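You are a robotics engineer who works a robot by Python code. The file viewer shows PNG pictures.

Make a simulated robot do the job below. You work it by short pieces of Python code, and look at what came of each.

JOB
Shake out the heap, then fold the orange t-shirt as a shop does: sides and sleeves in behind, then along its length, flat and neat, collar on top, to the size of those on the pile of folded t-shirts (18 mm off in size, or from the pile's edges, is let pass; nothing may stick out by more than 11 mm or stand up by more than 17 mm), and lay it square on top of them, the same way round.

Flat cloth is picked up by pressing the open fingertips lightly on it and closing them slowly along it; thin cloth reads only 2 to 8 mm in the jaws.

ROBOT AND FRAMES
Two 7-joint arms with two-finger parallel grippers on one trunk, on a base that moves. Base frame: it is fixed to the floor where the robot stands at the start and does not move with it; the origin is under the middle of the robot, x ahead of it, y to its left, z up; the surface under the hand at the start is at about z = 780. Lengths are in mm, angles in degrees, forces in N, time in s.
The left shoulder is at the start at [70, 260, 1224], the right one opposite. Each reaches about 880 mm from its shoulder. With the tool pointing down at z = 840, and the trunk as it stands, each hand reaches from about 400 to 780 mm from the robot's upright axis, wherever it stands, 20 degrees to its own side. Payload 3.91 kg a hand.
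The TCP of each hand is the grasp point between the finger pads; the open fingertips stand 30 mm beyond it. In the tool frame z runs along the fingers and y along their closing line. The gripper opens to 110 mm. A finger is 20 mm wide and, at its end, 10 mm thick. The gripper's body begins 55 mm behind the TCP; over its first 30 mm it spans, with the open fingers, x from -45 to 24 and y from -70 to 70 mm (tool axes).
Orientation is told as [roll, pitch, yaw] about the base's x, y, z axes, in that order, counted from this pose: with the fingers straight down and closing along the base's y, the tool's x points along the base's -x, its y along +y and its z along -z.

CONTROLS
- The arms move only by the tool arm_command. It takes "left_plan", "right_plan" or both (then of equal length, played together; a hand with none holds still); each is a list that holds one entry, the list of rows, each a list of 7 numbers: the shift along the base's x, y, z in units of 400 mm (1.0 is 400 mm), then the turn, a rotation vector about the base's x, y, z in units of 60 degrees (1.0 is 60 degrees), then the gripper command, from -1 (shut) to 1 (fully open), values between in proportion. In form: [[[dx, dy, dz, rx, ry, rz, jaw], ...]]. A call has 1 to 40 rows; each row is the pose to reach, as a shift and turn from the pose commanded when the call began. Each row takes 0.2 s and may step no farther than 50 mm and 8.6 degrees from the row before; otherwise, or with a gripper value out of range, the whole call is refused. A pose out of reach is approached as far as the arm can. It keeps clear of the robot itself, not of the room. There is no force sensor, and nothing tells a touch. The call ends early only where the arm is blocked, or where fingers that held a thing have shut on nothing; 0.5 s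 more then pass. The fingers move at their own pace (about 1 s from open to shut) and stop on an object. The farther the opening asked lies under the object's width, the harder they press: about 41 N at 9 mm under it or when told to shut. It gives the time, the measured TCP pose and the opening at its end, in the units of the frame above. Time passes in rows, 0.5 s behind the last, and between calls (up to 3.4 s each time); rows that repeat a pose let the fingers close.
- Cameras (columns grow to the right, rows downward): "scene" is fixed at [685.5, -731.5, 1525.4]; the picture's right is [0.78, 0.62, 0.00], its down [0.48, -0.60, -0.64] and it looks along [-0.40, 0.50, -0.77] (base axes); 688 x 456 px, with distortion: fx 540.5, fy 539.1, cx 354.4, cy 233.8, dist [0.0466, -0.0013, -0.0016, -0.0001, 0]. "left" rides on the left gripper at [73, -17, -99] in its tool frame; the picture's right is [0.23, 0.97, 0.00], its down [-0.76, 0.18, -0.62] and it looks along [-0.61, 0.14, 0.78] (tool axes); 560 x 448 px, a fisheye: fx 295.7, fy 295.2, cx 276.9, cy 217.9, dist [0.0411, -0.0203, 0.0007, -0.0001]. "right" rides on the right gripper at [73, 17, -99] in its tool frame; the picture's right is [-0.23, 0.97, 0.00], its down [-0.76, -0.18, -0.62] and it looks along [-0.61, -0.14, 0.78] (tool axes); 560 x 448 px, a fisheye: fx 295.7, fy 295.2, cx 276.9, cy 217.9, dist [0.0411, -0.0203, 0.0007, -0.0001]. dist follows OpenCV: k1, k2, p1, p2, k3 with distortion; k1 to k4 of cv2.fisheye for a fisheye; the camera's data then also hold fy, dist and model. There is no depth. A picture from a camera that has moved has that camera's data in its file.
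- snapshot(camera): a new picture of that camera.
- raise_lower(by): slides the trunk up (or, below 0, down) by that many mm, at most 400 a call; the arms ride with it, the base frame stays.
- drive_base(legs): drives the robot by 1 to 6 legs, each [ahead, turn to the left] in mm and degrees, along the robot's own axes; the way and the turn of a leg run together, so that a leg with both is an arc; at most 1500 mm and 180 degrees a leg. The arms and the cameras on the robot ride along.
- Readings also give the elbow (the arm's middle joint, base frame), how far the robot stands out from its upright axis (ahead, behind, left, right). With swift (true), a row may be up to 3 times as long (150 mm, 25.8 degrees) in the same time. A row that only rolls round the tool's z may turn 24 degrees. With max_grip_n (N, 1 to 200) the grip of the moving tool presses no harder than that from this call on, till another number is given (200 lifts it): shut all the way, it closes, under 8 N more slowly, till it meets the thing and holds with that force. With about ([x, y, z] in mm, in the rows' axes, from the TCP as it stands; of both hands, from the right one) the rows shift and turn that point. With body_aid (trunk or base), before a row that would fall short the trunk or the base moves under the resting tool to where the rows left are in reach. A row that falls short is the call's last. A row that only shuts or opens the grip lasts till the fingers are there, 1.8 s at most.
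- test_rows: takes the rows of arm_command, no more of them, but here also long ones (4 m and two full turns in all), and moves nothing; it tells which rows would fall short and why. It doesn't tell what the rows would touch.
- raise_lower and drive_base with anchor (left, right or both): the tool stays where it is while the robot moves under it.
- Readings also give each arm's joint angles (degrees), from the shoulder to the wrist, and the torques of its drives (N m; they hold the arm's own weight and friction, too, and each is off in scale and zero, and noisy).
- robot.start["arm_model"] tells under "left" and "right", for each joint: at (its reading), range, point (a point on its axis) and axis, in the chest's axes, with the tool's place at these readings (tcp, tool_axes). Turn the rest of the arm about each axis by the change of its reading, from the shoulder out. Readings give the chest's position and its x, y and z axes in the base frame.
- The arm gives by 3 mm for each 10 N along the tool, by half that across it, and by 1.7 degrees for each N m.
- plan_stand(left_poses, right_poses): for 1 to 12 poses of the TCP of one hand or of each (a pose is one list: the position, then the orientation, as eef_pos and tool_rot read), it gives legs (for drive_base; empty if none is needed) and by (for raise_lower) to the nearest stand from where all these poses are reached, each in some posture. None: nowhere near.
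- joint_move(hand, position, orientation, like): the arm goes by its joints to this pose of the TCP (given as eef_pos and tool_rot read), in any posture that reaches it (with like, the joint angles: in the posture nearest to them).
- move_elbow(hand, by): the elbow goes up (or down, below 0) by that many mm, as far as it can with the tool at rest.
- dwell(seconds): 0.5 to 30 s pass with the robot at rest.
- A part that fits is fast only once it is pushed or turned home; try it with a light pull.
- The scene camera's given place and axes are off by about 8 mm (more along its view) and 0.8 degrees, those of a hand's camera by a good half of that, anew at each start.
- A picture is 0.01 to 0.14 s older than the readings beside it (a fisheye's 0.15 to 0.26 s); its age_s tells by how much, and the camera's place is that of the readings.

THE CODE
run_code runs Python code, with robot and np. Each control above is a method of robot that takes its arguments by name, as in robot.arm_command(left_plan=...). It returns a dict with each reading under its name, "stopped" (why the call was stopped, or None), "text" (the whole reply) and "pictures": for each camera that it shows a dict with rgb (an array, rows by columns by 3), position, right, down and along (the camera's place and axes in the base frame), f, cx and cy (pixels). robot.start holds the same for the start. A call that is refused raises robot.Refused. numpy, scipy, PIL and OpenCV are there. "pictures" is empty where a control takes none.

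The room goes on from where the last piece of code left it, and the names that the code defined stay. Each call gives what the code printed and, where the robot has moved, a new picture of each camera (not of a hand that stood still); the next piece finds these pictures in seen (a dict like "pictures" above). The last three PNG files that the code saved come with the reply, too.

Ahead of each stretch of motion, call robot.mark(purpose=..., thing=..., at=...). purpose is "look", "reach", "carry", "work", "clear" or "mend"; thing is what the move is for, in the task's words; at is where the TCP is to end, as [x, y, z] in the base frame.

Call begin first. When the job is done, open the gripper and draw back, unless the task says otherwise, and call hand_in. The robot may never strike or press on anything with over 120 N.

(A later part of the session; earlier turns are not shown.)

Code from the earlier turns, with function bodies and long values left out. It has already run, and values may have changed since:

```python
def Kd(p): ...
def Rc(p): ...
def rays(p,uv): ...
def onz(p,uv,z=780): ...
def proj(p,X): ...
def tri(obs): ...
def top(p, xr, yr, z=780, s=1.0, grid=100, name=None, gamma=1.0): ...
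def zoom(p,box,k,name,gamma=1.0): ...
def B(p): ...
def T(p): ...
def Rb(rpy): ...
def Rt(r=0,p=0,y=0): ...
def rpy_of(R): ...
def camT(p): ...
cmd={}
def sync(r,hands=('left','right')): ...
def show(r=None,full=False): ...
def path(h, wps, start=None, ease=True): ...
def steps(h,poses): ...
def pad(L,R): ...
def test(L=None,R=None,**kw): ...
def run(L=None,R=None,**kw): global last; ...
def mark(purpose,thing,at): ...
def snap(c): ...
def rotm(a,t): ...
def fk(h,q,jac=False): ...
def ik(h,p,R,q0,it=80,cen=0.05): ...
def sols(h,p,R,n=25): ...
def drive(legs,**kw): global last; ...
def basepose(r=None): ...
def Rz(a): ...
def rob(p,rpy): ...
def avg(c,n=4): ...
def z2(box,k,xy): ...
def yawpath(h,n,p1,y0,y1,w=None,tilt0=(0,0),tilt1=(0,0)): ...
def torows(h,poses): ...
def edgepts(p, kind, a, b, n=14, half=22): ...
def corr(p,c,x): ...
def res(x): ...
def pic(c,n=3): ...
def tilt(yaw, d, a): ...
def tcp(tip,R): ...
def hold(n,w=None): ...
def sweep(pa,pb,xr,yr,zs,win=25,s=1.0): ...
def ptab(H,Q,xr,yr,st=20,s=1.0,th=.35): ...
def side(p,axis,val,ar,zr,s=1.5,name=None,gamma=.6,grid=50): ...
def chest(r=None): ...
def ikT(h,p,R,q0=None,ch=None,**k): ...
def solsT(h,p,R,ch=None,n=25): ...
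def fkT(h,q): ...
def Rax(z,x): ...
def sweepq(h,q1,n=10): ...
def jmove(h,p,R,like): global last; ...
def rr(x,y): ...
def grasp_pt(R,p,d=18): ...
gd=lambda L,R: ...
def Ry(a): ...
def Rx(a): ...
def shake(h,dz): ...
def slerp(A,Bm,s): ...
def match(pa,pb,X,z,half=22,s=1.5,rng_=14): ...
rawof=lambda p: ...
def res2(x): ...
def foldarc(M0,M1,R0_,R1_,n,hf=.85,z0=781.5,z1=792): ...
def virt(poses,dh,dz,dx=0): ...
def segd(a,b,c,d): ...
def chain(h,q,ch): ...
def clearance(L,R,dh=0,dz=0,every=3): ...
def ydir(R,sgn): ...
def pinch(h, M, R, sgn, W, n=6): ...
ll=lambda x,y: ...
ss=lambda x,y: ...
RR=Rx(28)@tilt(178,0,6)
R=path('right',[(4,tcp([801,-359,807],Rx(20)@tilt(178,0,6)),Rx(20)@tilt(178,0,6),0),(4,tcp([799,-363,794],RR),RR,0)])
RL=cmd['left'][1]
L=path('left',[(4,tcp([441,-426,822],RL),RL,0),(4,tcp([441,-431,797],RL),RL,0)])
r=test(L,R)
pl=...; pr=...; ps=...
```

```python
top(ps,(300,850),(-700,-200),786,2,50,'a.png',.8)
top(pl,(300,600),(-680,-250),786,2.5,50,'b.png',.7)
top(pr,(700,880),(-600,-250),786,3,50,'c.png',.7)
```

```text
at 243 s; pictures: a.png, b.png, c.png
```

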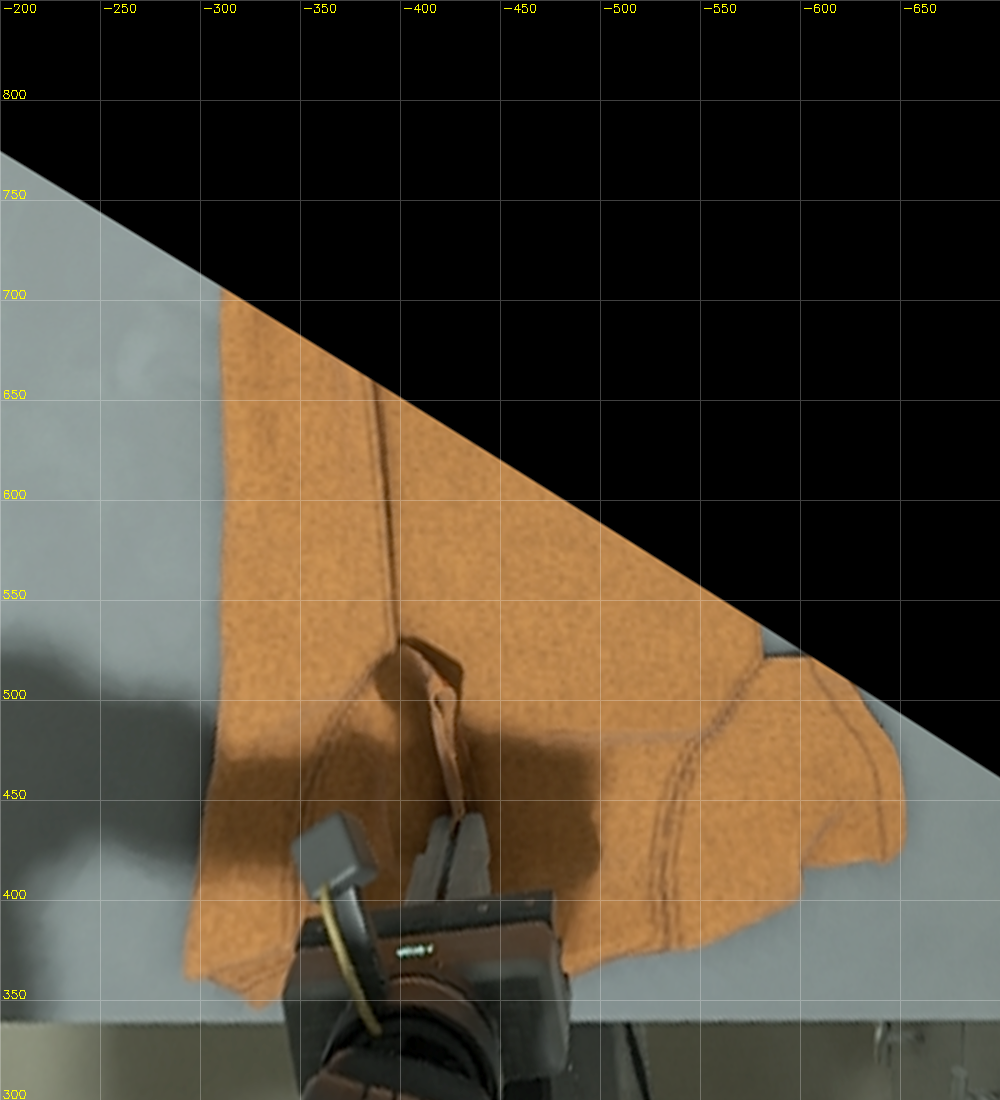

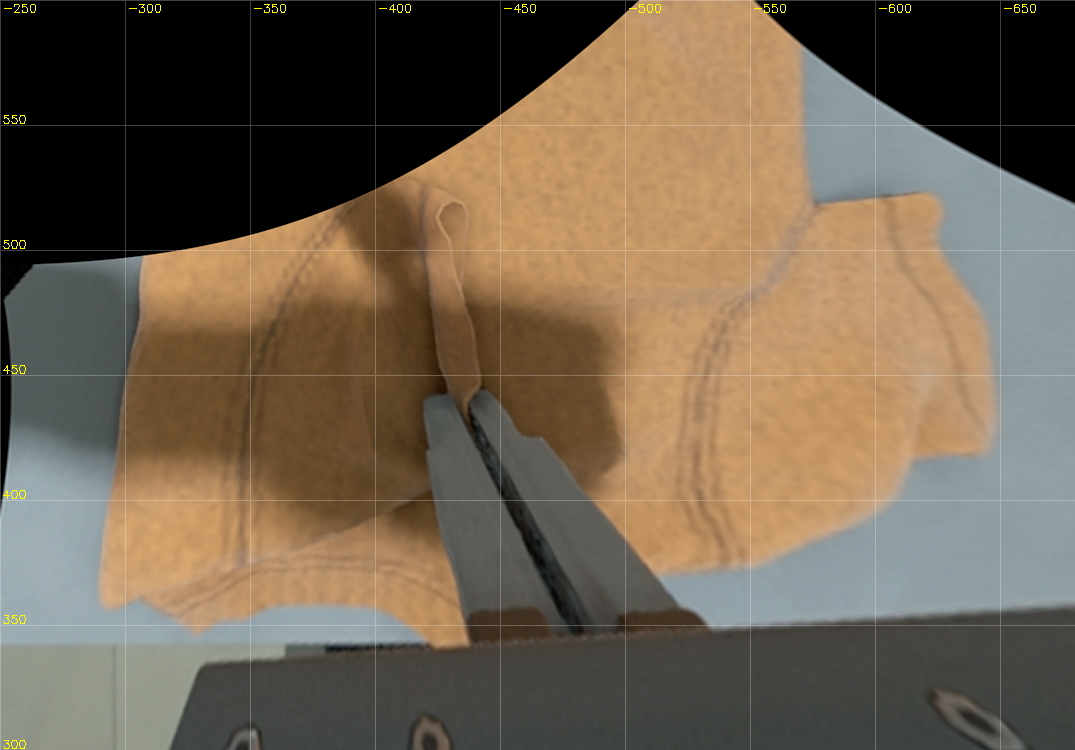

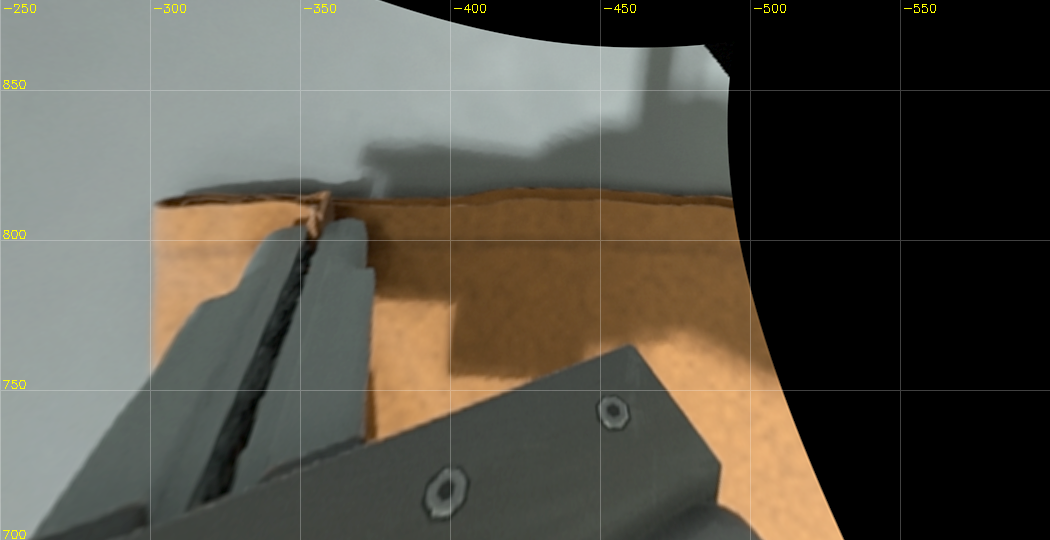

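```python
def rfold(yr=180,yl=182,a0=3,a1=5):
    R0r=Rx(a0)@tilt(yr,0,0);R1r=Rx(a1)@tilt(yr,0,0)
    R0l=Rx(2)@tilt(yl,0,8);R1l=Rx(-28)@tilt(yl,0,6)
    Rr=[(tcp([432,-640,781.3],R0r),R0r,40)]+foldarc([432,-620],[440,-371],R0r,R1r,12,z1=797)
    Ll=[(tcp([790,-570,781.3],R0l),R0l,40)]+foldarc([790,-550],[792,-457],R0l,R1l,12,z1=794)
    return Ll,Rr
Ll,Rr=rfold()
c,M=chest()
for hd in(-10,-14,-18,-22,-26):
  for dx in (0,-25):
    dh=hd-18.2
    L=virt(Ll,dh,0,0);R=virt(Rr,dh,0,0)
    if dx: 
        o,h0=basepose();L=[(p-Rz(h0)@np.array([dx,0,0]),Q,w) for p,Q,w in L];R=[(p-Rz(h0)@np.array([dx,0,0]),Q,w) for p,Q,w in R]
    print('heading',hd,'dx',dx);clearance(L,R,every=6)
```

```text
heading -10 dx 0
0 min axis gap 240 [3, 4] [([80, -23, -147, 13, -10, 61, 31], np.float64(184.8)), ([84, 23, -121, 129, -62, -25, 0], np.float64(0.0))]
6 min axis gap 241 [1, 4] [([87, 0, -113, 53, -54, 9, -19], np.float64(0.0)), ([100, -1, -109, 131, -65, -7, 29], np.float64(0.0))]
12 min axis gap 246 [0, 1] [([78, 17, -104, 64, -42, 6, -27], np.float64(0.0)), ([83, -18, -113, 104, -66, -13, 21], np.float64(0.0))]
12 min axis gap 245 [0, 1] [([77, 17, -101, 64, -45, 5, -30], np.float64(0.0)), ([82, -18, -112, 104, -68, -14, 20], np.float64(0.0))]
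heading -10 dx -25
0 min axis gap 217 [3, 4] [([75, -23, -147, 2, -5, 70, 35], np.float64(197.4)), ([85, 24, -120, 124, -62, -22, -5], np.float64(0.0))]
6 min axis gap 140 [0, 2] [([80, -23, -82, 2, -68, 3, -76], np.float64(132.2)), ([99, 1, -109, 127, -66, -5, 23], np.float64(0.0))]
12 min axis gap 210 [0, 1] [([96, -17, 19, 75, -41, 115, -149], np.float64(871.2)), ([84, -16, -113, 101, -66, -11, 16], np.float64(0.0))]
12 min axis gap 297 [0, 1] [([125, -23, -31, 2, -84, 34, -172], np.float64(912.6)), ([83, -16, -112, 101, -67, -12, 15], np.float64(0.0))]
heading -14 dx 0
0 min axis gap 232 [1, 1] [([80, -23, -147, 20, -37, 49, 7], np.float64(97.4)), ([84, 19, -121, 125, -62, -23, -3], np.float64(0.0))]
6 min axis gap 248 [2, 4] [([84, 8, -104, 60, -59, 1, -20], np.float64(0.0)), ([99, -4, -108, 128, -66, -6, 25], np.float64(0.0))]
12 min axis gap 249 [0, 1] [([75, 24, -97, 70, -46, 1, -29], np.float64(0.0)), ([83, -21, -113, 101, -67, -12, 17], np.float64(0.0))]
12 min axis gap 248 [0, 1] [([74, 24, -95, 70, -47, 0, -30], np.float64(0.0)), ([82, -21, -111, 101, -68, -12, 16], np.float64(0.0))]
heading -14 dx -25
0 min axis gap 200 [3, 4] [([80, -23, -147, 13, -11, 63, 30], np.float64(211.8)), ([85, 20, -120, 121, -61, -19, -8], np.float64(0.0))]
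6 min axis gap 237 [1, 4] [([87, 3, -116, 52, -53, 12, -19], np.float64(0.0)), ([99, -2, -108, 123, -66, -4, 19], np.float64(0.0))]
12 min axis gap 245 [0, 1] [([78, 20, -105, 62, -41, 9, -27], np.float64(0.0)), ([83, -19, -112, 98, -66, -10, 12], np.float64(0.0))]
12 min axis gap 245 [0, 1] [([77, 20, -101, 62, -44, 7, -30], np.float64(0.0)), ([82, -19, -111, 97, -68, -11, 11], np.float64(0.0))]
heading -18 dx 0
0 min axis gap 235 [1, 1] [([81, -19, -144, 23, -55, 32, -11], np.float64(0.0)), ([85, 15, -120, 122, -62, -20, -6], np.float64(0.0))]
6 min axis gap 248 [2, 4] [([75, 16, -81, 63, -72, -16, -28], np.float64(0.0)), ([99, -7, -108, 124, -66, -4, 20], np.float64(0.0))]
12 min axis gap 247 [0, 1] [([65, 30, -76, 73, -57, -9, -36], np.float64(0.0)), ([80, -23, -110, 97, -70, -12, 12], np.float64(4.2))]
12 min axis gap 245 [0, 1] [([65, 30, -78, 73, -56, -8, -36], np.float64(0.0)), ([80, -23, -110, 97, -71, -12, 11], np.float64(1.8))]
heading -18 dx -25
0 min axis gap 212 [3, 4] [([81, -21, -147, 19, -36, 51, 8], np.float64(127.9)), ([86, 16, -120, 118, -61, -17, -11], np.float64(0.0))]
6 min axis gap 247 [2, 4] [([85, 12, -107, 58, -57, 4, -20], np.float64(0.0)), ([99, -5, -108, 120, -66, -2, 15], np.float64(0.0))]
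12 min axis gap 249 [0, 1] [([76, 28, -99, 68, -44, 3, -28], np.float64(0.0)), ([83, -22, -112, 94, -67, -9, 8], np.float64(0.0))]
12 min axis gap 248 [0, 1] [([75, 28, -96, 68, -46, 2, -30], np.float64(0.0)), ([81, -22, -110, 94, -68, -10, 7], np.float64(0.0))]
heading -22 dx 0
0 min axis gap 261 [3, 4] [([82, -8, -122, 34, -64, 12, -17], np.float64(0.0)), ([85, 11, -120, 119, -62, -18, -9], np.float64(0.0))]
6 min axis gap 249 [2, 4] [([83, 22, -101, 74, -61, -5, -15], np.float64(0.0)), ([99, -10, -107, 120, -66, -3, 16], np.float64(0.0))]
12 min axis gap 241 [3, 4] [([73, 37, -95, 81, -45, -4, -25], np.float64(0.0)), ([76, -23, -106, 93, -75, -14, 6], np.float64(23.1))]
12 min axis gap 242 [3, 4] [([72, 37, -93, 81, -46, -4, -26], np.float64(0.0)), ([75, -23, -105, 93, -77, -15, 5], np.float64(20.0))]
heading -22 dx -25
0 min axis gap 233 [1, 1] [([80, -16, -147, 21, -52, 37, -8], np.float64(11.2)), ([86, 12, -119, 114, -61, -15, -14], np.float64(0.0))]
6 min axis gap 248 [2, 4] [([73, 19, -76, 60, -73, -17, -31], np.float64(0.0)), ([99, -8, -107, 117, -66, -1, 11], np.float64(0.0))]
12 min axis gap 244 [3, 4] [([63, 33, -72, 71, -58, -9, -39], np.float64(0.0)), ([79, -23, -108, 90, -72, -11, 2], np.float64(14.2))]
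12 min axis gap 245 [3, 4] [([64, 33, -73, 71, -57, -8, -38], np.float64(0.0)), ([77, -23, -107, 90, -74, -12, 2], np.float64(10.8))]
heading -26 dx 0
0 min axis gap 261 [3, 4] [([83, 1, -118, 47, -64, 6, -12], np.float64(0.0)), ([86, 8, -119, 115, -61, -16, -12], np.float64(0.0))]
6 min axis gap 249 [2, 4] [([85, 28, -105, 80, -58, -5, -10], np.float64(0.0)), ([99, -13, -106, 117, -66, -1, 12], np.float64(0.0))]
12 min axis gap 238 [3, 4] [([74, 44, -99, 86, -41, -4, -22], np.float64(0.0)), ([72, -23, -104, 89, -79, -16, 1], np.float64(47.3))]
12 min axis gap 239 [3, 4] [([72, 44, -95, 86, -43, -5, -24], np.float64(0.0)), ([71, -23, -102, 89, -82, -17, 0], np.float64(44.5))]
heading -26 dx -25
0 min axis gap 261 [3, 4] [([81, -5, -124, 30, -63, 15, -19], np.float64(0.0)), ([86, 8, -119, 111, -61, -13, -17], np.float64(0.0))]
6 min axis gap 248 [2, 4] [([81, 26, -96, 71, -63, -6, -18], np.float64(0.0)), ([99, -11, -107, 113, -66, 0, 7], np.float64(0.0))]
12 min axis gap 239 [3, 4] [([71, 41, -90, 79, -47, -3, -28], np.float64(0.0)), ([75, -23, -104, 86, -77, -13, -3], np.float64(37.4))]
12 min axis gap 240 [3, 4] [([70, 41, -89, 79, -47, -4, -28], np.float64(0.0)), ([73, -23, -103, 86, -79, -15, -4], np.float64(34.2))]
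at 243 s; pictures: none, as the robot has not moved
```

```python
def feas(h,poses,hd,dz=0,du=0,dv=0,q0=None):
    c,M=chest();o,h0=basepose();dh=hd-h0
    c2=o+Rz(dh)@(c-o)+[du,dv,dz];ch=(c2,Rz(dh)@M)
    q=q0 if q0 is not None else [85,5,-115,70,-60,0,0];out=[]
    for p,R_,w in poses:
        q,e,mg,_=ikT(h,p,R_,q,ch,cen=.03,it=60);out.append((round(float(e),1),round(float(mg)),np.round(q).astype(int).tolist()))
        if e>5:q=[85,5,-115,70,-60,0,0]
    return out
Ll,Rr=rfold(a1=8)
for hd in(-14,-17,-20):
  for dz in(0,-40,-80):
    print(hd,dz,'L',feas('left',[Ll[0],Ll[-1]],hd,dz),'R',feas('right',[Rr[0],Rr[6],Rr[-1]],hd,dz))
```

```text
-14 0 L [(97.4, 0, [80, -23, -147, 20, -37, 49, 7]), (0.0, 42, [78, 24, -103, 71, -42, 3, -25])] R [(0.0, 19, [82, 20, -117, 125, -65, -23, -3]), (0.0, 16, [99, -2, -108, 128, -65, -6, 24]), (0.0, 5, [81, -18, -111, 103, -66, -15, 15])]
-14 -40 L [(33.5, 0, [84, -23, -147, 22, -50, 43, -4]), (0.0, 39, [82, 25, -103, 75, -45, 3, -22])] R [(0.0, 14, [89, 20, -117, 130, -66, -19, 2]), (0.0, 14, [105, -2, -105, 130, -63, -1, 26]), (0.0, 4, [88, -19, -109, 107, -65, -10, 20])]
-14 -80 L [(0.0, 0, [90, -23, -146, 28, -56, 39, -8]), (0.0, 26, [79, 27, -87, 77, -58, -1, -26])] R [(0.0, 9, [95, 20, -115, 135, -66, -13, 7]), (0.0, 12, [112, 0, -102, 132, -62, 6, 28]), (0.0, 4, [96, -19, -107, 111, -63, -5, 24])]
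-17 0 L [(17.9, 0, [80, -21, -147, 21, -52, 37, -8]), (0.0, 43, [77, 29, -103, 75, -41, 1, -24])] R [(0.0, 19, [83, 18, -117, 123, -65, -21, -5]), (0.0, 18, [99, -5, -107, 125, -65, -5, 21]), (0.0, 3, [80, -20, -111, 100, -67, -14, 12])]
-17 -40 L [(0.0, 5, [85, -18, -137, 26, -61, 28, -15]), (0.0, 24, [70, 30, -78, 76, -60, -7, -32])] R [(0.0, 16, [89, 17, -116, 128, -66, -17, 0]), (0.0, 16, [105, -4, -105, 128, -63, 0, 23]), (0.0, 2, [88, -21, -109, 105, -65, -9, 17])]
-17 -80 L [(0.0, 7, [89, -16, -127, 30, -68, 23, -19]), (0.0, 25, [78, 32, -85, 81, -59, -3, -24])] R [(0.0, 12, [95, 17, -115, 132, -66, -12, 4]), (0.0, 15, [111, -3, -102, 129, -62, 7, 25]), (0.0, 2, [95, -21, -107, 108, -63, -4, 21])]
-20 0 L [(0.0, 9, [80, -14, -129, 25, -63, 19, -19]), (0.0, 28, [64, 34, -76, 76, -56, -10, -35])] R [(0.0, 19, [83, 15, -117, 120, -65, -19, -8]), (0.0, 16, [98, -7, -107, 123, -65, -4, 18]), (0.0, 0, [80, -23, -110, 98, -68, -13, 9])]
-20 -40 L [(0.0, 13, [85, -10, -120, 33, -68, 13, -19]), (0.0, 33, [76, 36, -91, 82, -51, -3, -24])] R [(0.0, 18, [89, 14, -116, 125, -66, -15, -3]), (0.0, 17, [105, -6, -104, 125, -64, 2, 20]), (0.8, 0, [87, -23, -108, 102, -67, -8, 14])]
-20 -80 L [(0.0, 14, [90, -8, -119, 40, -70, 13, -16]), (0.0, 32, [82, 37, -95, 86, -52, -1, -19])] R [(0.0, 15, [95, 14, -114, 129, -66, -10, 1]), (0.0, 18, [111, -5, -101, 126, -62, 7, 22]), (2.3, 0, [94, -23, -105, 106, -65, -3, 18])]
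at 243 s; pictures: none, as the robot has not moved
```

```python
RL=cmd['left'][1];RR=cmd['right'][1]
pL=cmd['left'][0];pR=cmd['right'][0]
RL2=Rx(-8)@tilt(190,0,0);RR2=Rx(10)@tilt(180,0,0)
L=path('left',[(2,pL+[0,-2,0],RL,22),(1,pL+[0,-6,1],RL,24),(4,pL+[0,-32,14],RL2,24),(5,[470,-420,930],tilt(190,0,0)@np.eye(3),30)])
L=path('left',[(2,pL+[0,-2,0],RL,22),(1,pL+[0,-6,1],RL,24),(4,pL+[0,-32,14],RL2,24),(5,[490,-400,935],Rx(-6)@tilt(190,0,0),30)])
R=path('right',[(2,pR+[0,-2,0],RR,22),(1,pR+[0,-6,1],RR,24),(4,pR+[0,-32,12],RR,24),(5,[780,-430,935],RR2,30)])
r=test(L,R);clearance(L,R)
if 'short' not in r['text']:
    mark('clear','left side and sleeve of the orange t-shirt',L[-1][0]);run(L,R);show()
    ps=pic('scene');pl=pic('left');pr=pic('right')
    top(ps,(300,850),(-700,-200),786,2,50,'a.png',.8)
    top(pl,(300,700),(-700,-200),786,2,50,'b.png',.7)
    top(pr,(500,880),(-700,-200),786,2,50,'c.png',.7)
```

```text
left 12 max step (np.float64(35.1), np.float64(1.0))
right 12 max step (np.float64(30.0), np.float64(5.7))
every row is in reach
0 min axis gap 260 [4, 3] [([81, -20, -111, 100, -69, -12, 21], np.float64(0.0)), ([80, 29, -108, 74, -37, 4, -22], np.float64(0.0))]
3 min axis gap 260 [4, 3] [([81, -22, -110, 99, -69, -12, 21], np.float64(0.0)), ([78, 31, -104, 75, -41, 3, -24], np.float64(0.0))]
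6 min axis gap 260 [1, 0] [([81, -22, -108, 98, -68, -12, 21], np.float64(0.0)), ([77, 34, -100, 77, -44, 2, -27], np.float64(0.0))]
9 min axis gap 233 [4, 3] [([93, -17, -105, 104, -68, -2, 22], np.float64(0.0)), ([88, 31, -101, 80, -62, 5, -21], np.float64(0.0))]
11 min axis gap 219 [4, 3] [([99, -14, -104, 105, -66, 3, 21], np.float64(0.0)), ([94, 28, -105, 79, -68, 10, -19], np.float64(0.0))]
left pos [ 489.7 -399.5  935. ] rpy [   6.1   -1.1 -170. ] w 29.8 | cmd [ 490. -400.  935.] q [96.4, -13.5, -101.9, 104.9, -69.4, 1.6, 20.3] elbow [ 493. -143. 1258.]
right pos [ 780.  -429.9  935.4] rpy [ -9.9   0.  179.5] w 30.7 | cmd [ 780. -430.  935.] q [101.2, 26.0, -119.1, 82.0, -57.4, 15.6, -12.8] elbow [ 652. -663. 1277.]
t 246.5 stopped None base [ 128.  -417.1] 18.2 chest z 1223.8
at 246 s; pictures: scene, right, left, a.png, b.png, c.png
```

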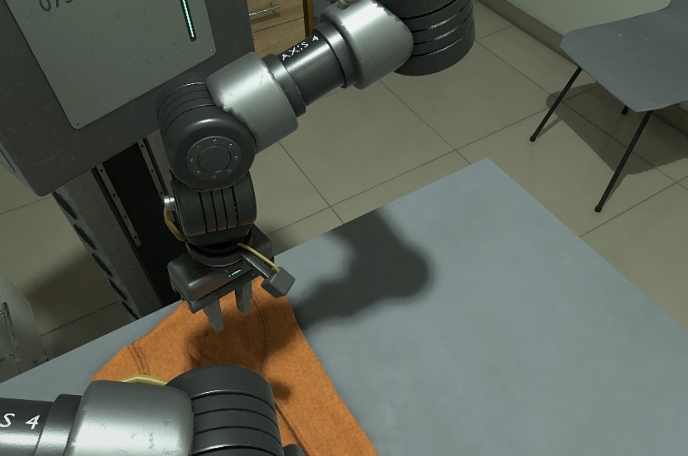

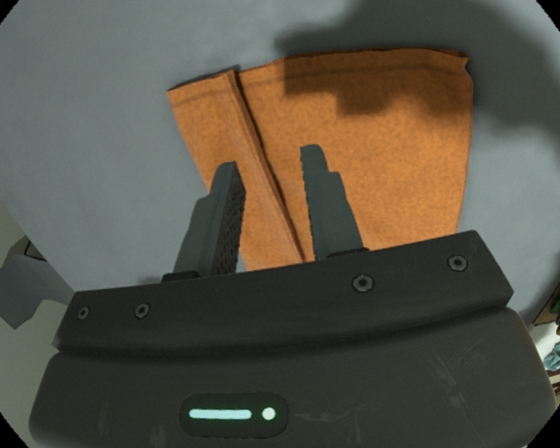

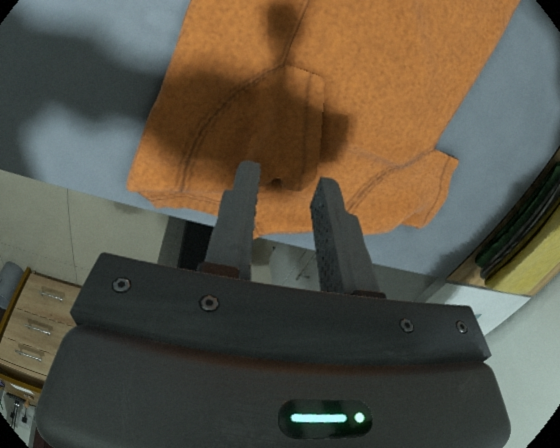

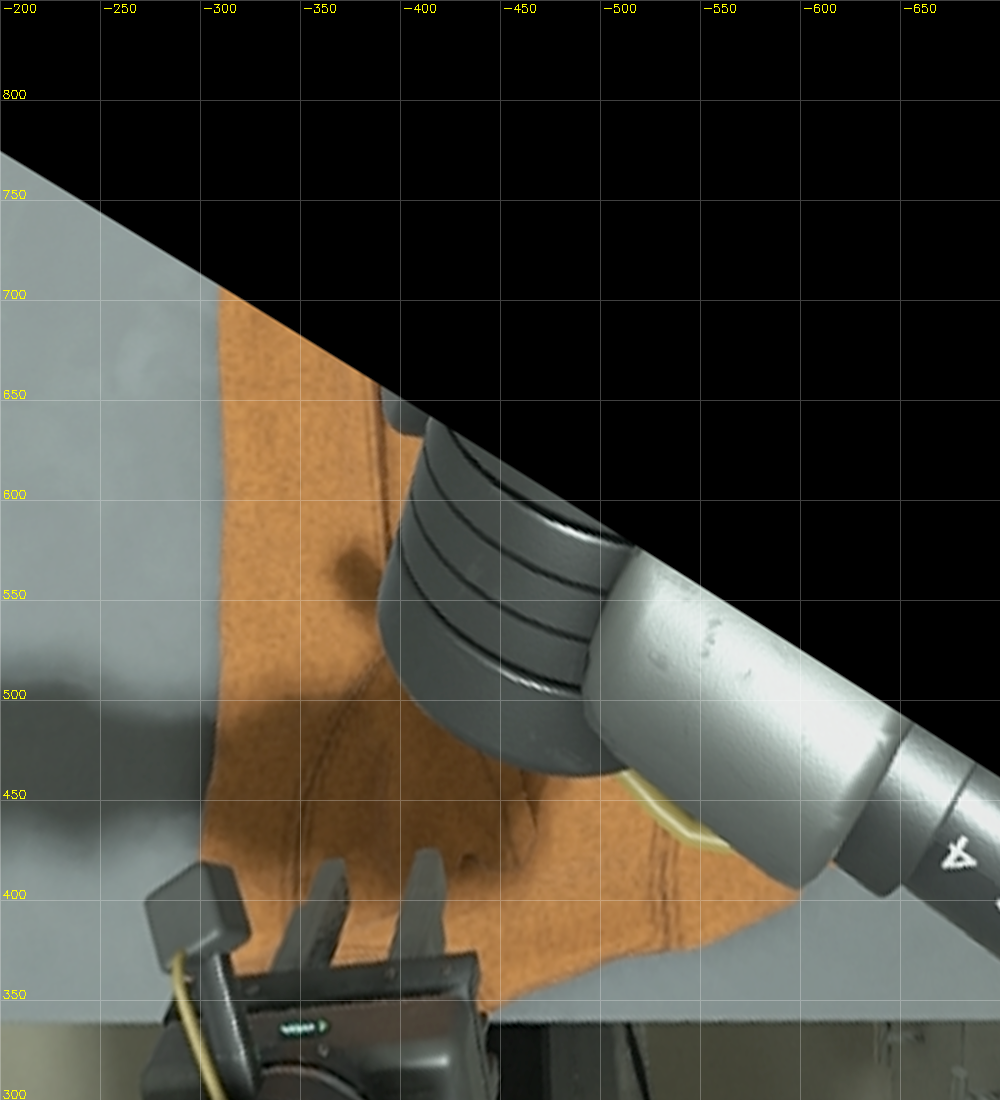

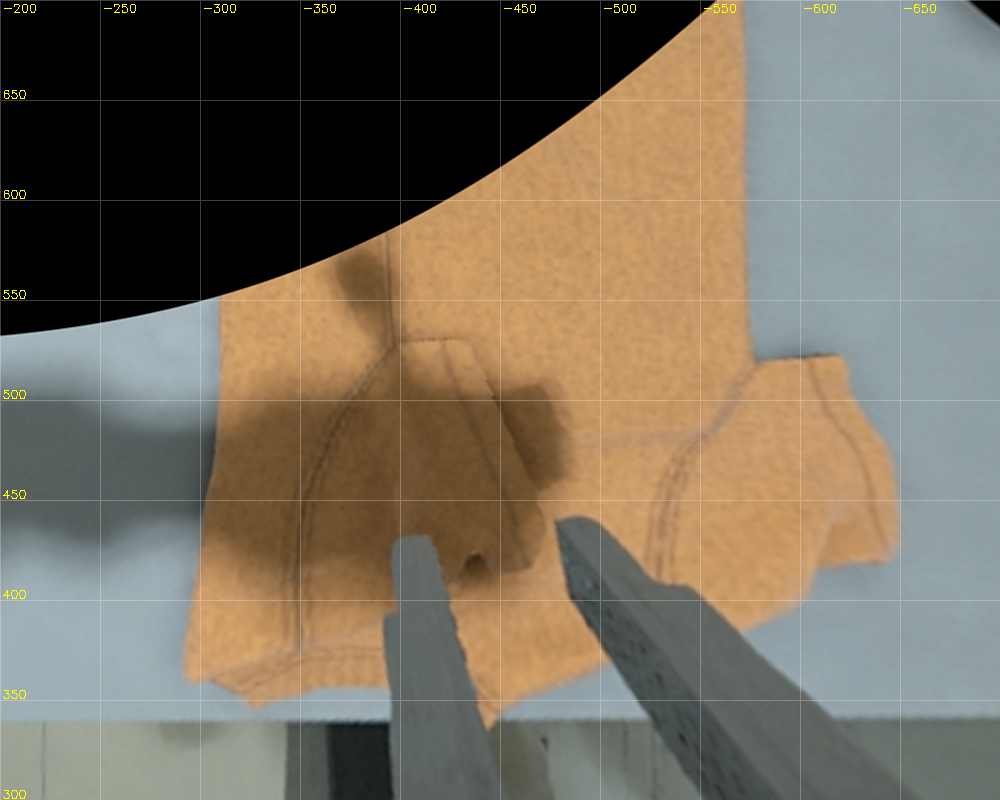

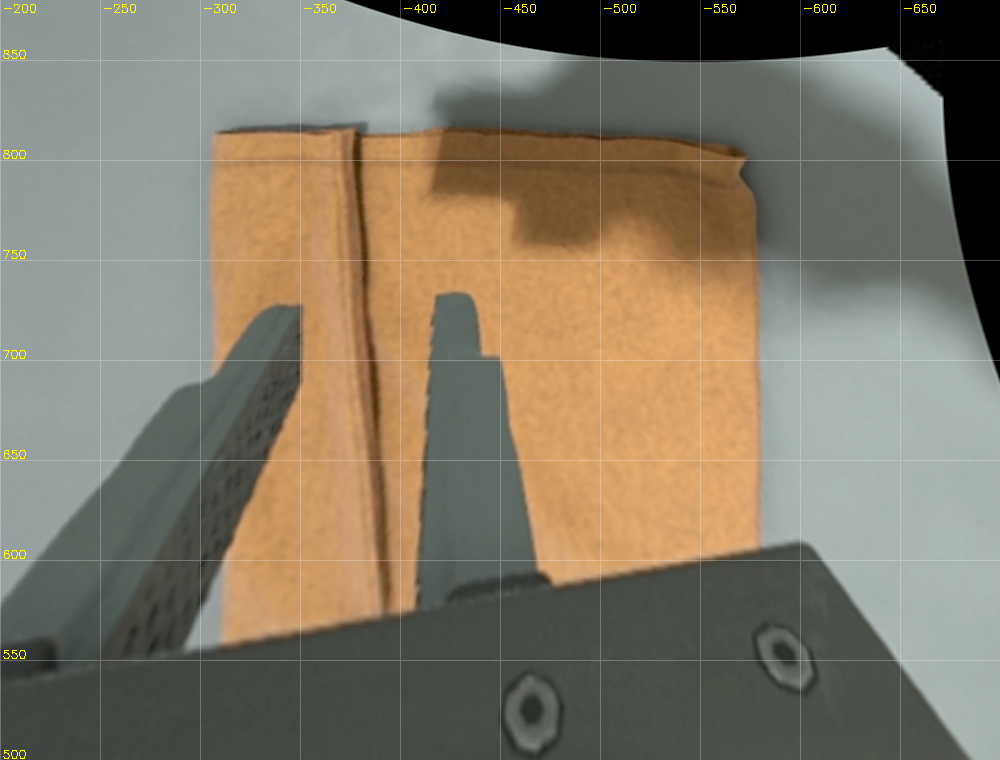

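```python
o,h0=basepose();dh=-19.6-h0
def pre(p,R_,dh): 
    o,_=basepose();return o+Rz(-dh)@(np.array(p,float)-o),Rz(-dh)@R_
RlA=tilt(182,0,8);RrA=tilt(180,0,0)
pl_,Rl_=pre([780,-550,895],RlA,dh);pr_,Rr_=pre([445,-625,895],RrA,dh)
print(pl_,pr_)
L=path('left',[(6,[570,-230,935],tilt(205,30,3),36),(7,pl_,Rl_,40)])
R=path('right',[(6,[680,-470,935],tilt(195,0,0),36),(7,pr_,Rr_,40)])
r=test(L,R);clearance(L,R,every=2)
```

```text
[ 724.65207487 -122.4788957   895.        ] [ 505.91817475 -387.0643846   895.        ]
left 13 max step (np.float64(41.7), np.float64(3.7))
right 13 max step (np.float64(37.8), np.float64(4.3))
every row is in reach
0 min axis gap 216 [4, 3] [([99, -13, -105, 106, -66, 3, 21], np.float64(0.0)), ([99, 27, -115, 83, -61, 13, -15], np.float64(0.0))]
2 min axis gap 218 [4, 3] [([101, -7, -108, 107, -65, 3, 21], np.float64(0.0)), ([100, 30, -114, 91, -65, 10, -16], np.float64(0.0))]
4 min axis gap 257 [4, 3] [([102, 1, -112, 105, -66, 4, 18], np.float64(0.0)), ([101, 31, -114, 102, -68, 6, -14], np.float64(0.0))]
6 min axis gap 259 [1, 1] [([102, 4, -115, 98, -66, 5, 13], np.float64(0.0)), ([102, 29, -115, 112, -69, 3, -10], np.float64(0.0))]
8 min axis gap 227 [3, 4] [([99, 4, -116, 84, -66, 6, 5], np.float64(0.0)), ([100, 23, -115, 121, -68, -2, -4], np.float64(0.0))]
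10 min axis gap 228 [3, 4] [([95, 1, -117, 65, -66, 8, -4], np.float64(0.0)), ([98, 14, -115, 126, -67, -6, 2], np.float64(0.0))]
12 min axis gap 245 [3, 4] [([93, -1, -117, 54, -67, 10, -10], np.float64(0.0)), ([97, 9, -115, 127, -66, -8, 5], np.float64(0.0))]
12 min axis gap 245 [3, 4] [([92, -1, -115, 54, -69, 8, -11], np.float64(0.0)), ([97, 9, -115, 127, -66, -8, 5], np.float64(0.0))]
at 246 s; pictures: scene
```

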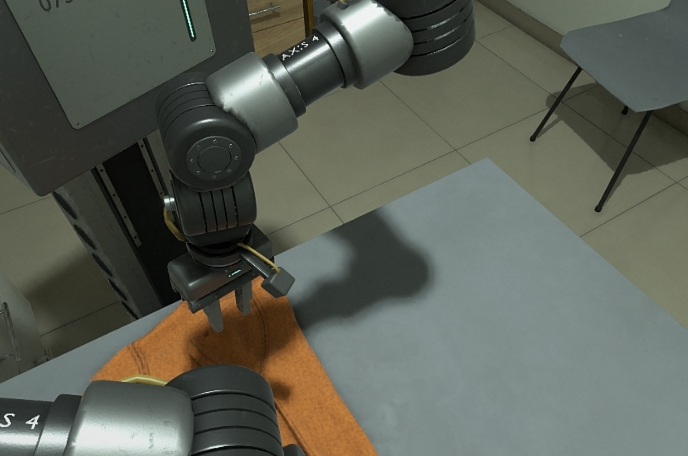

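```python
mark('reach','right sleeve and side of the orange t-shirt',[445,-625,895]);r=run(L,R)
if not r.get('bad'):
    pl0=pic('left');pr0=pic('right');ps0=pic('scene')
    drive([[0,dh]]);show()
    ps=pic('scene');pl=pic('left');pr=pic('right')
    top(pl,(700,880),(-650,-280),783,3,50,'b.png',.7)
    top(pr,(340,560),(-720,-420),783,3.5,50,'c.png',.7)
```

```text
left pos [ 779.  -538.   895.3] rpy [   0.4    7.7 -176.9] w 38.9 | cmd [ 779.  -538.   895.3] q [94.2, -1.5, -121.3, 55.9, -64.0, 13.1, -7.0] elbow [ 626. -344. 1236.]
right pos [ 445.2 -618.6  895.4] rpy [   0.2    0.4 -179.5] w 39.7 | cmd [ 445.2 -618.6  895.4] q [98.8, 7.8, -117.1, 126.9, -64.2, -8.2, 5.8] elbow [ 461. -825. 1268.]
t 252.1 stopped None base [ 132.2 -407.5] -18.8 chest z 1223.5
at 252 s; pictures: scene, right, left, b.png, c.png
```

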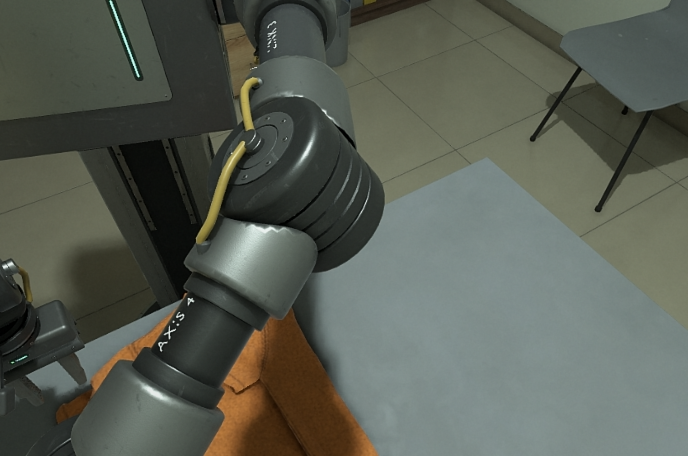

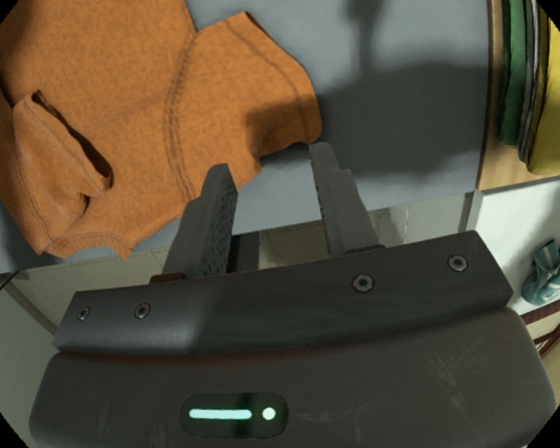

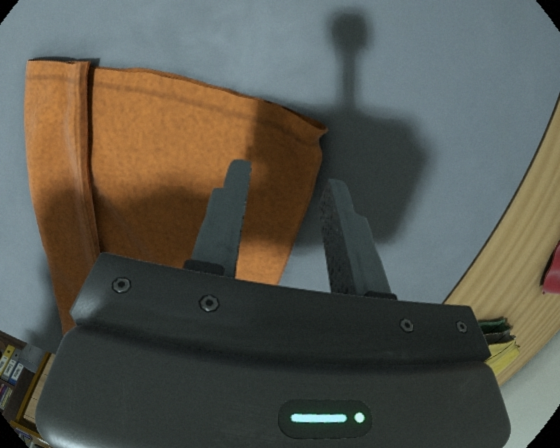

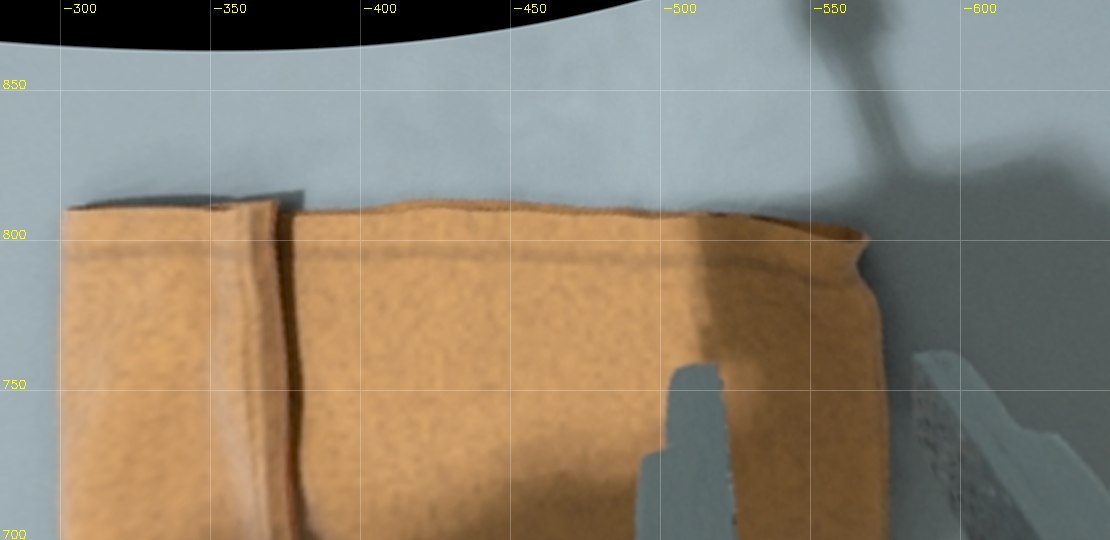

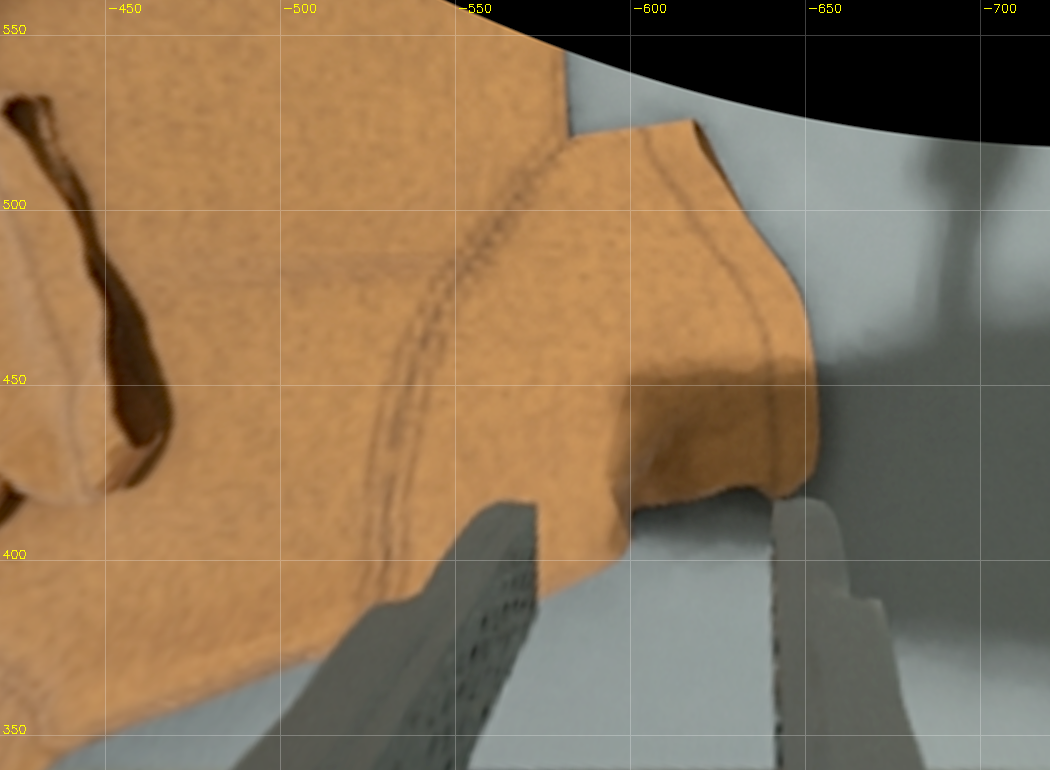

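```python
zoom(pr,(0,0,400,280),3,'a.png',.6)
zoom(pr0,(0,0,560,300),2,'b.png',.6)
H,Q=sweep(pr0,pr,(380,540),(-670,-380),np.arange(776,815,1.),win=17)
ptab(H,Q,(380,540),(-670,-380),st=12)
```

```text
-386  -398  -410  -422  -434  -446  -458  -470  -482  -494  -506  -518  -530  -542  -554  -566  -578  -590  -602  -614  -626  -638  -650  -662
  534     .     .     .   776   805   804   782   783   803   783   783   783   782   782   783   783   780   780   786   784     .     .   794   786
  522   794   792   793   793   793   793   776   803   783   782   812     .     .   783   783   784   784   785   787   792   780     .     .     .
  510   792   808   793   776   776   790   790   784   783   783     .   790     .     .   787   786   785   784   802   785     .     .     .     .
  498   793   797   798   800   802   790     .     .     .     .     .   804     .   793   789   787   785   783   784   783   783     .   814   814
  486   795   804   798     .   780   778   777   806   806   814     .     .   802   800   788   786   784   783   783   782     .     .     .     .
  474   789     .   804   809   784   787   805   805   811   814     .   797   784   783   784   783   783   783   782   800     .     .   782     .
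  462   784   814     .     .     .   806     .   809   781     .     .   776   783   783   783   783   783   776     .     .     .     .     .     .
  450   809   812     .     .   814   776   776   778   792     .     .   776   784   784   784   776     .     .     .     .     .     .     .   802
  438   812   814   789   778   812   814   797     .     .   813   776     .     .   803   789   814     .     .     .   796     .     .     .   813
  426   796   798   807   777   810   796   810   808     .   790     .     .     .     .     .   814   798   798   798   798     .     .   804     .
  414   795   796   796   796   795   801   797   798   799   790     .     .     .     .   786   783     .   814   806   804   813     .   804   778
  402     .     .   798   782     .   784   784   797     .   777     .     .   795   794   785     .   782   801   802   799   796     .     .     .
  390   788   813   797   784     .   784   784   783   798   792   789   804     .   779   813     .     .   814   808   790   786     .     .   793
at 252 s; pictures: a.png, b.png
```

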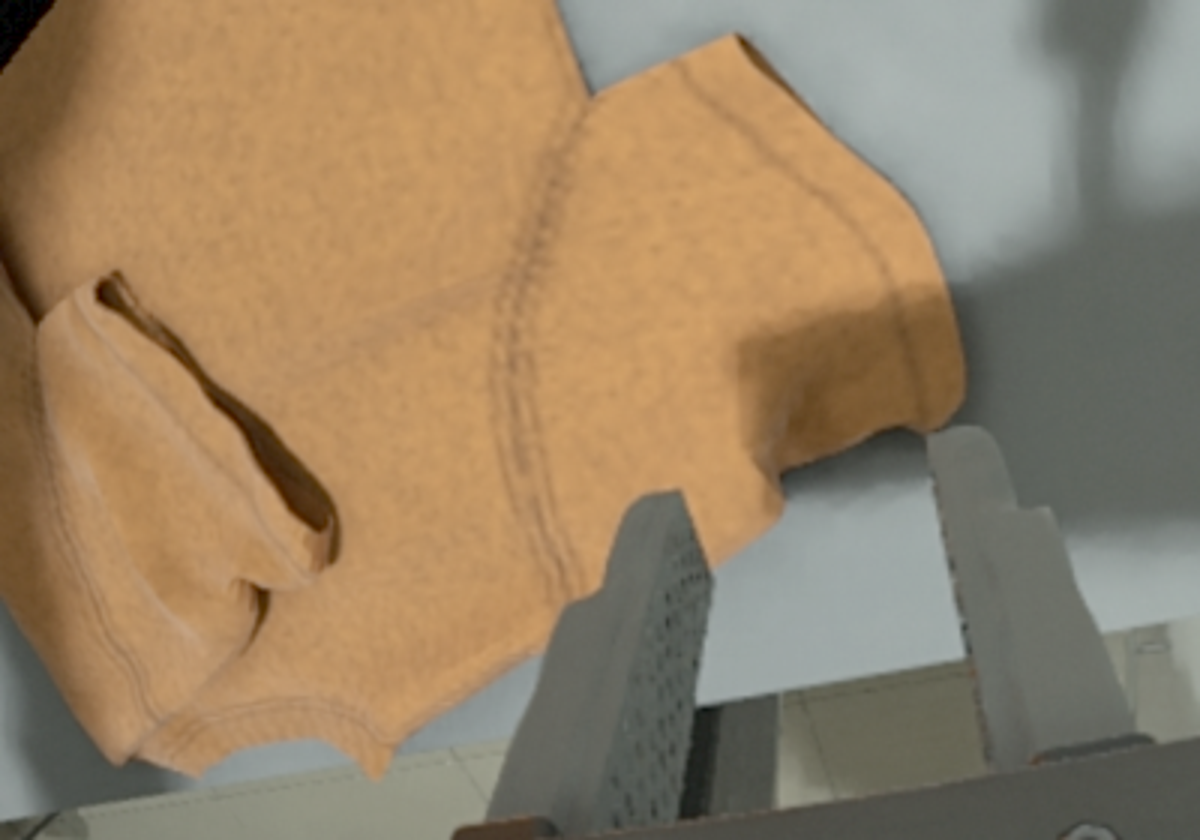

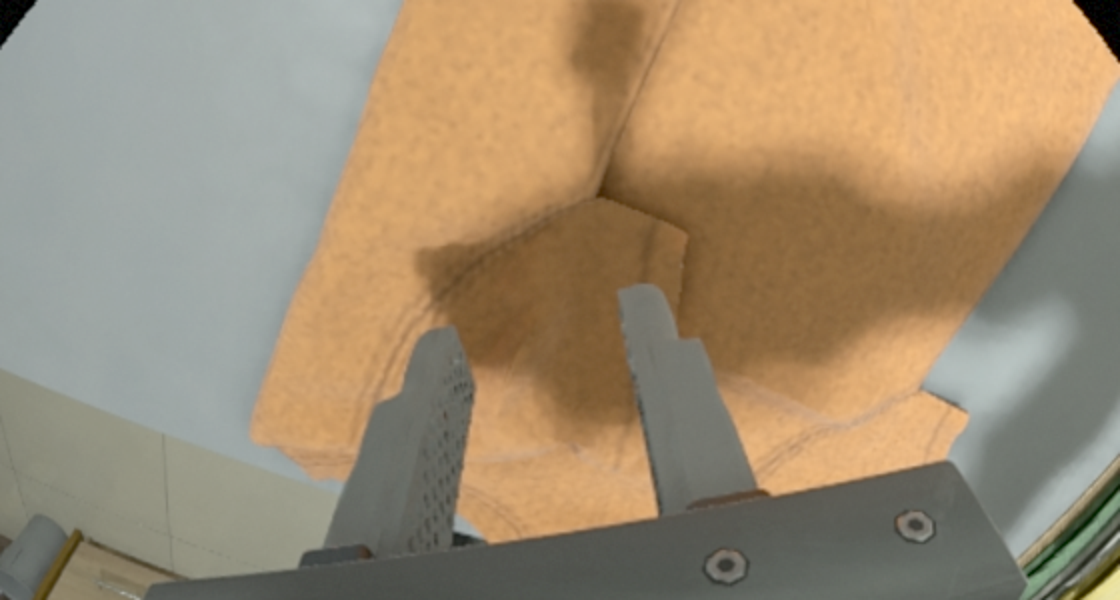

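```python
R0r=Rx(2.5)@tilt(180,0,0);R0l=Rx(1)@tilt(182,0,6)
Mr=np.array([441,-624,781.8]);Ml=np.array([784,-547,781.4]);Wr=42;Wl=40
PR=pinch('right',Mr,R0r,-1,Wr);PL=pinch('left',Ml,R0l,-1,Wl)
R=path('right',[(6,PR[3][0],R0r,Wr)]);L=path('left',[(6,PL[3][0],R0l,Wl)])
print(R[-1][0],L[-1][0])
r=test(L,R)
if 'short' not in r['text']:
    mark('reach','right sleeve and side of the orange t-shirt',R[-1][0]);run(L,R);show()
    pl=pic('left');pr=pic('right')
    zoom(pl,(140,60,440,280),3,'b.png',.6);zoom(pr,(120,50,420,270),3,'c.png',.6)
```

```text
[ 441.         -646.28859427  810.85543951] [ 781.55831237 -567.50674963  810.95522595]
left 6 max step (np.float64(21.5), np.float64(0.6))
right 6 max step (np.float64(21.4), np.float64(0.7))
every row is in reach
left pos [ 781.5 -567.   812.3] rpy [  -0.7    6.1 -177.9] w 39.1 | cmd [ 781.6 -567.5  811. ] q [80.9, -16.0, -136.7, 24.2, -58.2, 28.5, -14.8] elbow [ 571. -419. 1145.]
right pos [ 441.  -645.4  811.8] rpy [  -2.3    0.  -179.9] w 42.6 | cmd [ 441.  -646.3  810.9] q [87.3, 13.9, -122.4, 119.5, -59.2, -17.6, -7.9] elbow [ 444. -863. 1190.]
t 253.8 stopped None base [ 132.2 -407.5] -18.8 chest z 1223.6
at 254 s; pictures: scene, right, left, b.png, c.png
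```

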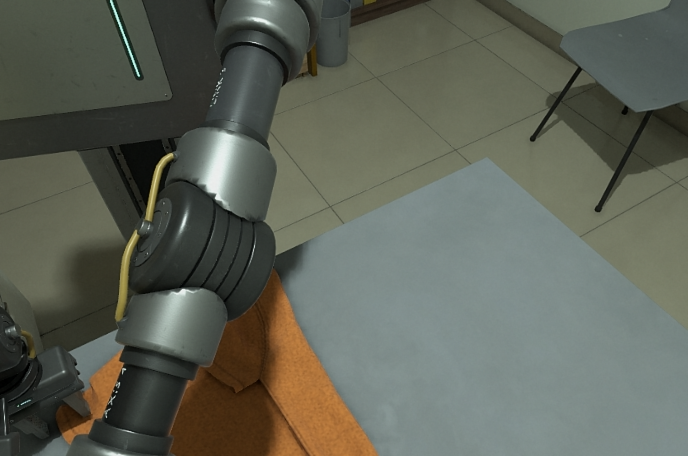

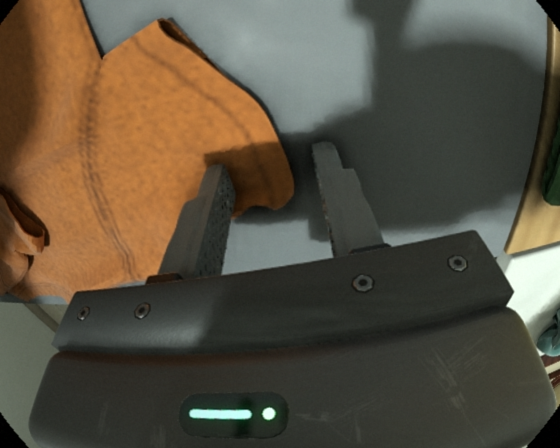

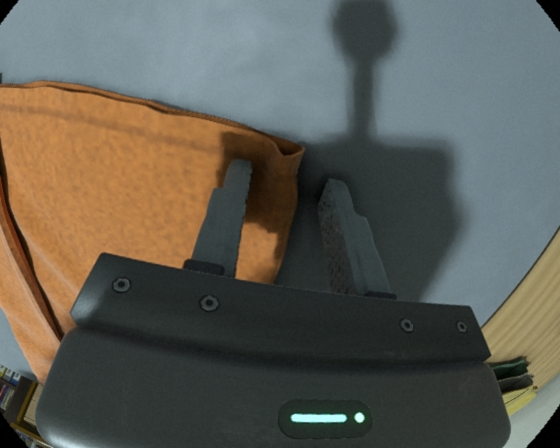

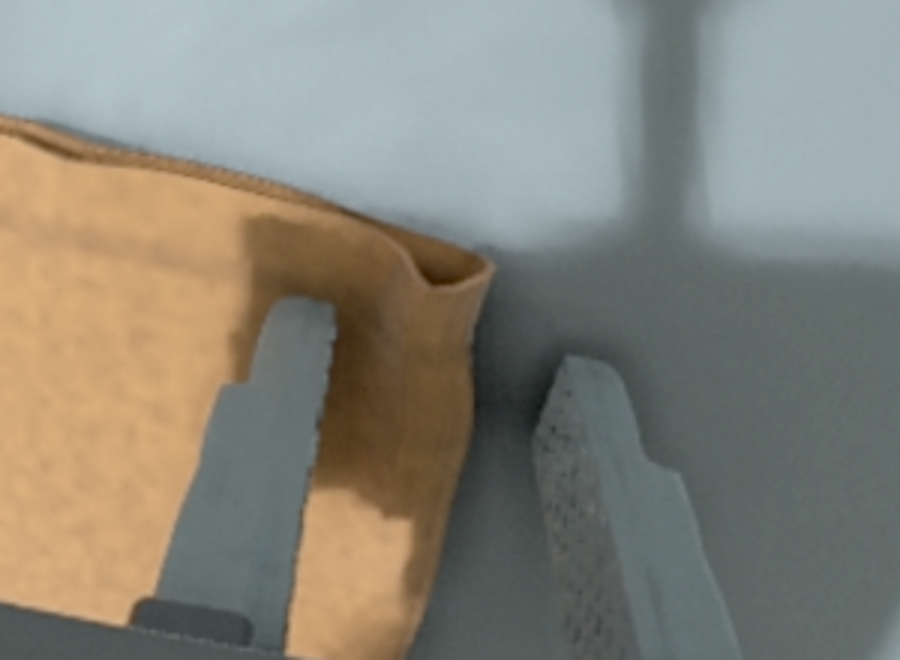

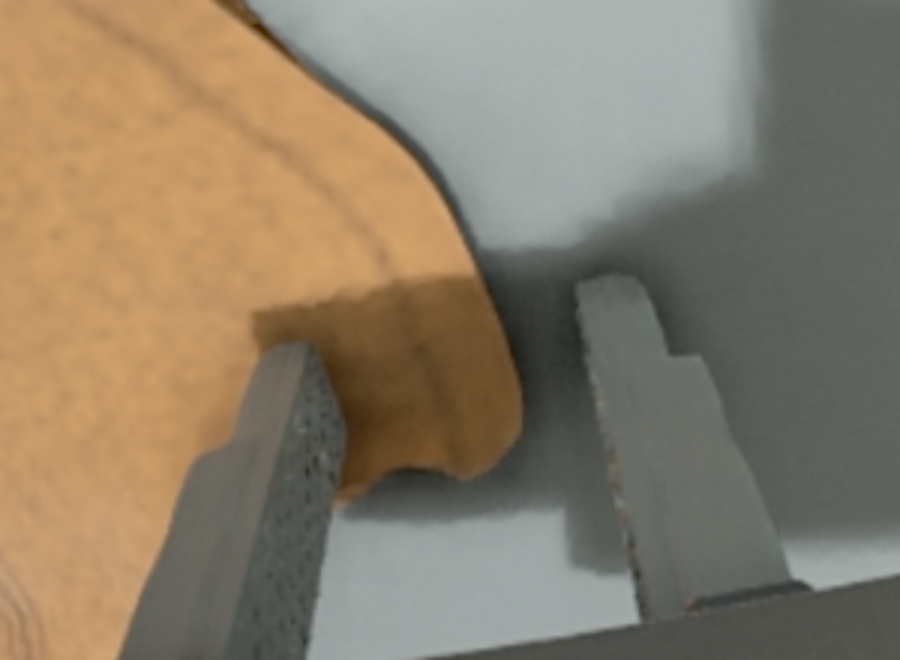

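```python
L=PL[5:];R=PR[5:]
mark('reach','right sleeve and side of the orange t-shirt',R[-1][0]);run(L,R);show()
pl=pic('left');pr=pic('right')
zoom(pl,(140,60,440,280),3,'b.png',.6);zoom(pr,(120,20,420,240),3,'c.png',.6)
```

```text
left pos [ 780.7 -549.8  812.5] rpy [  -0.7    6.1 -178.3] w 2.3 | cmd [ 780.9 -549.   811.2] q [83.1, -10.1, -128.9, 34.6, -59.7, 19.6, -15.1] elbow [ 594. -390. 1160.]
right pos [ 440.7 -627.1  812.6] rpy [-2.5e+00  1.0e-01  1.8e+02] w 3.4 | cmd [ 441.  -626.8  811.7] q [87.5, 10.8, -122.4, 119.3, -59.0, -17.5, -4.9] elbow [ 453. -845. 1191.]
t 255.5 stopped None base [ 132.2 -407.5] -18.8 chest z 1223.7
at 256 s; pictures: scene, right, left, b.png, c.png
```

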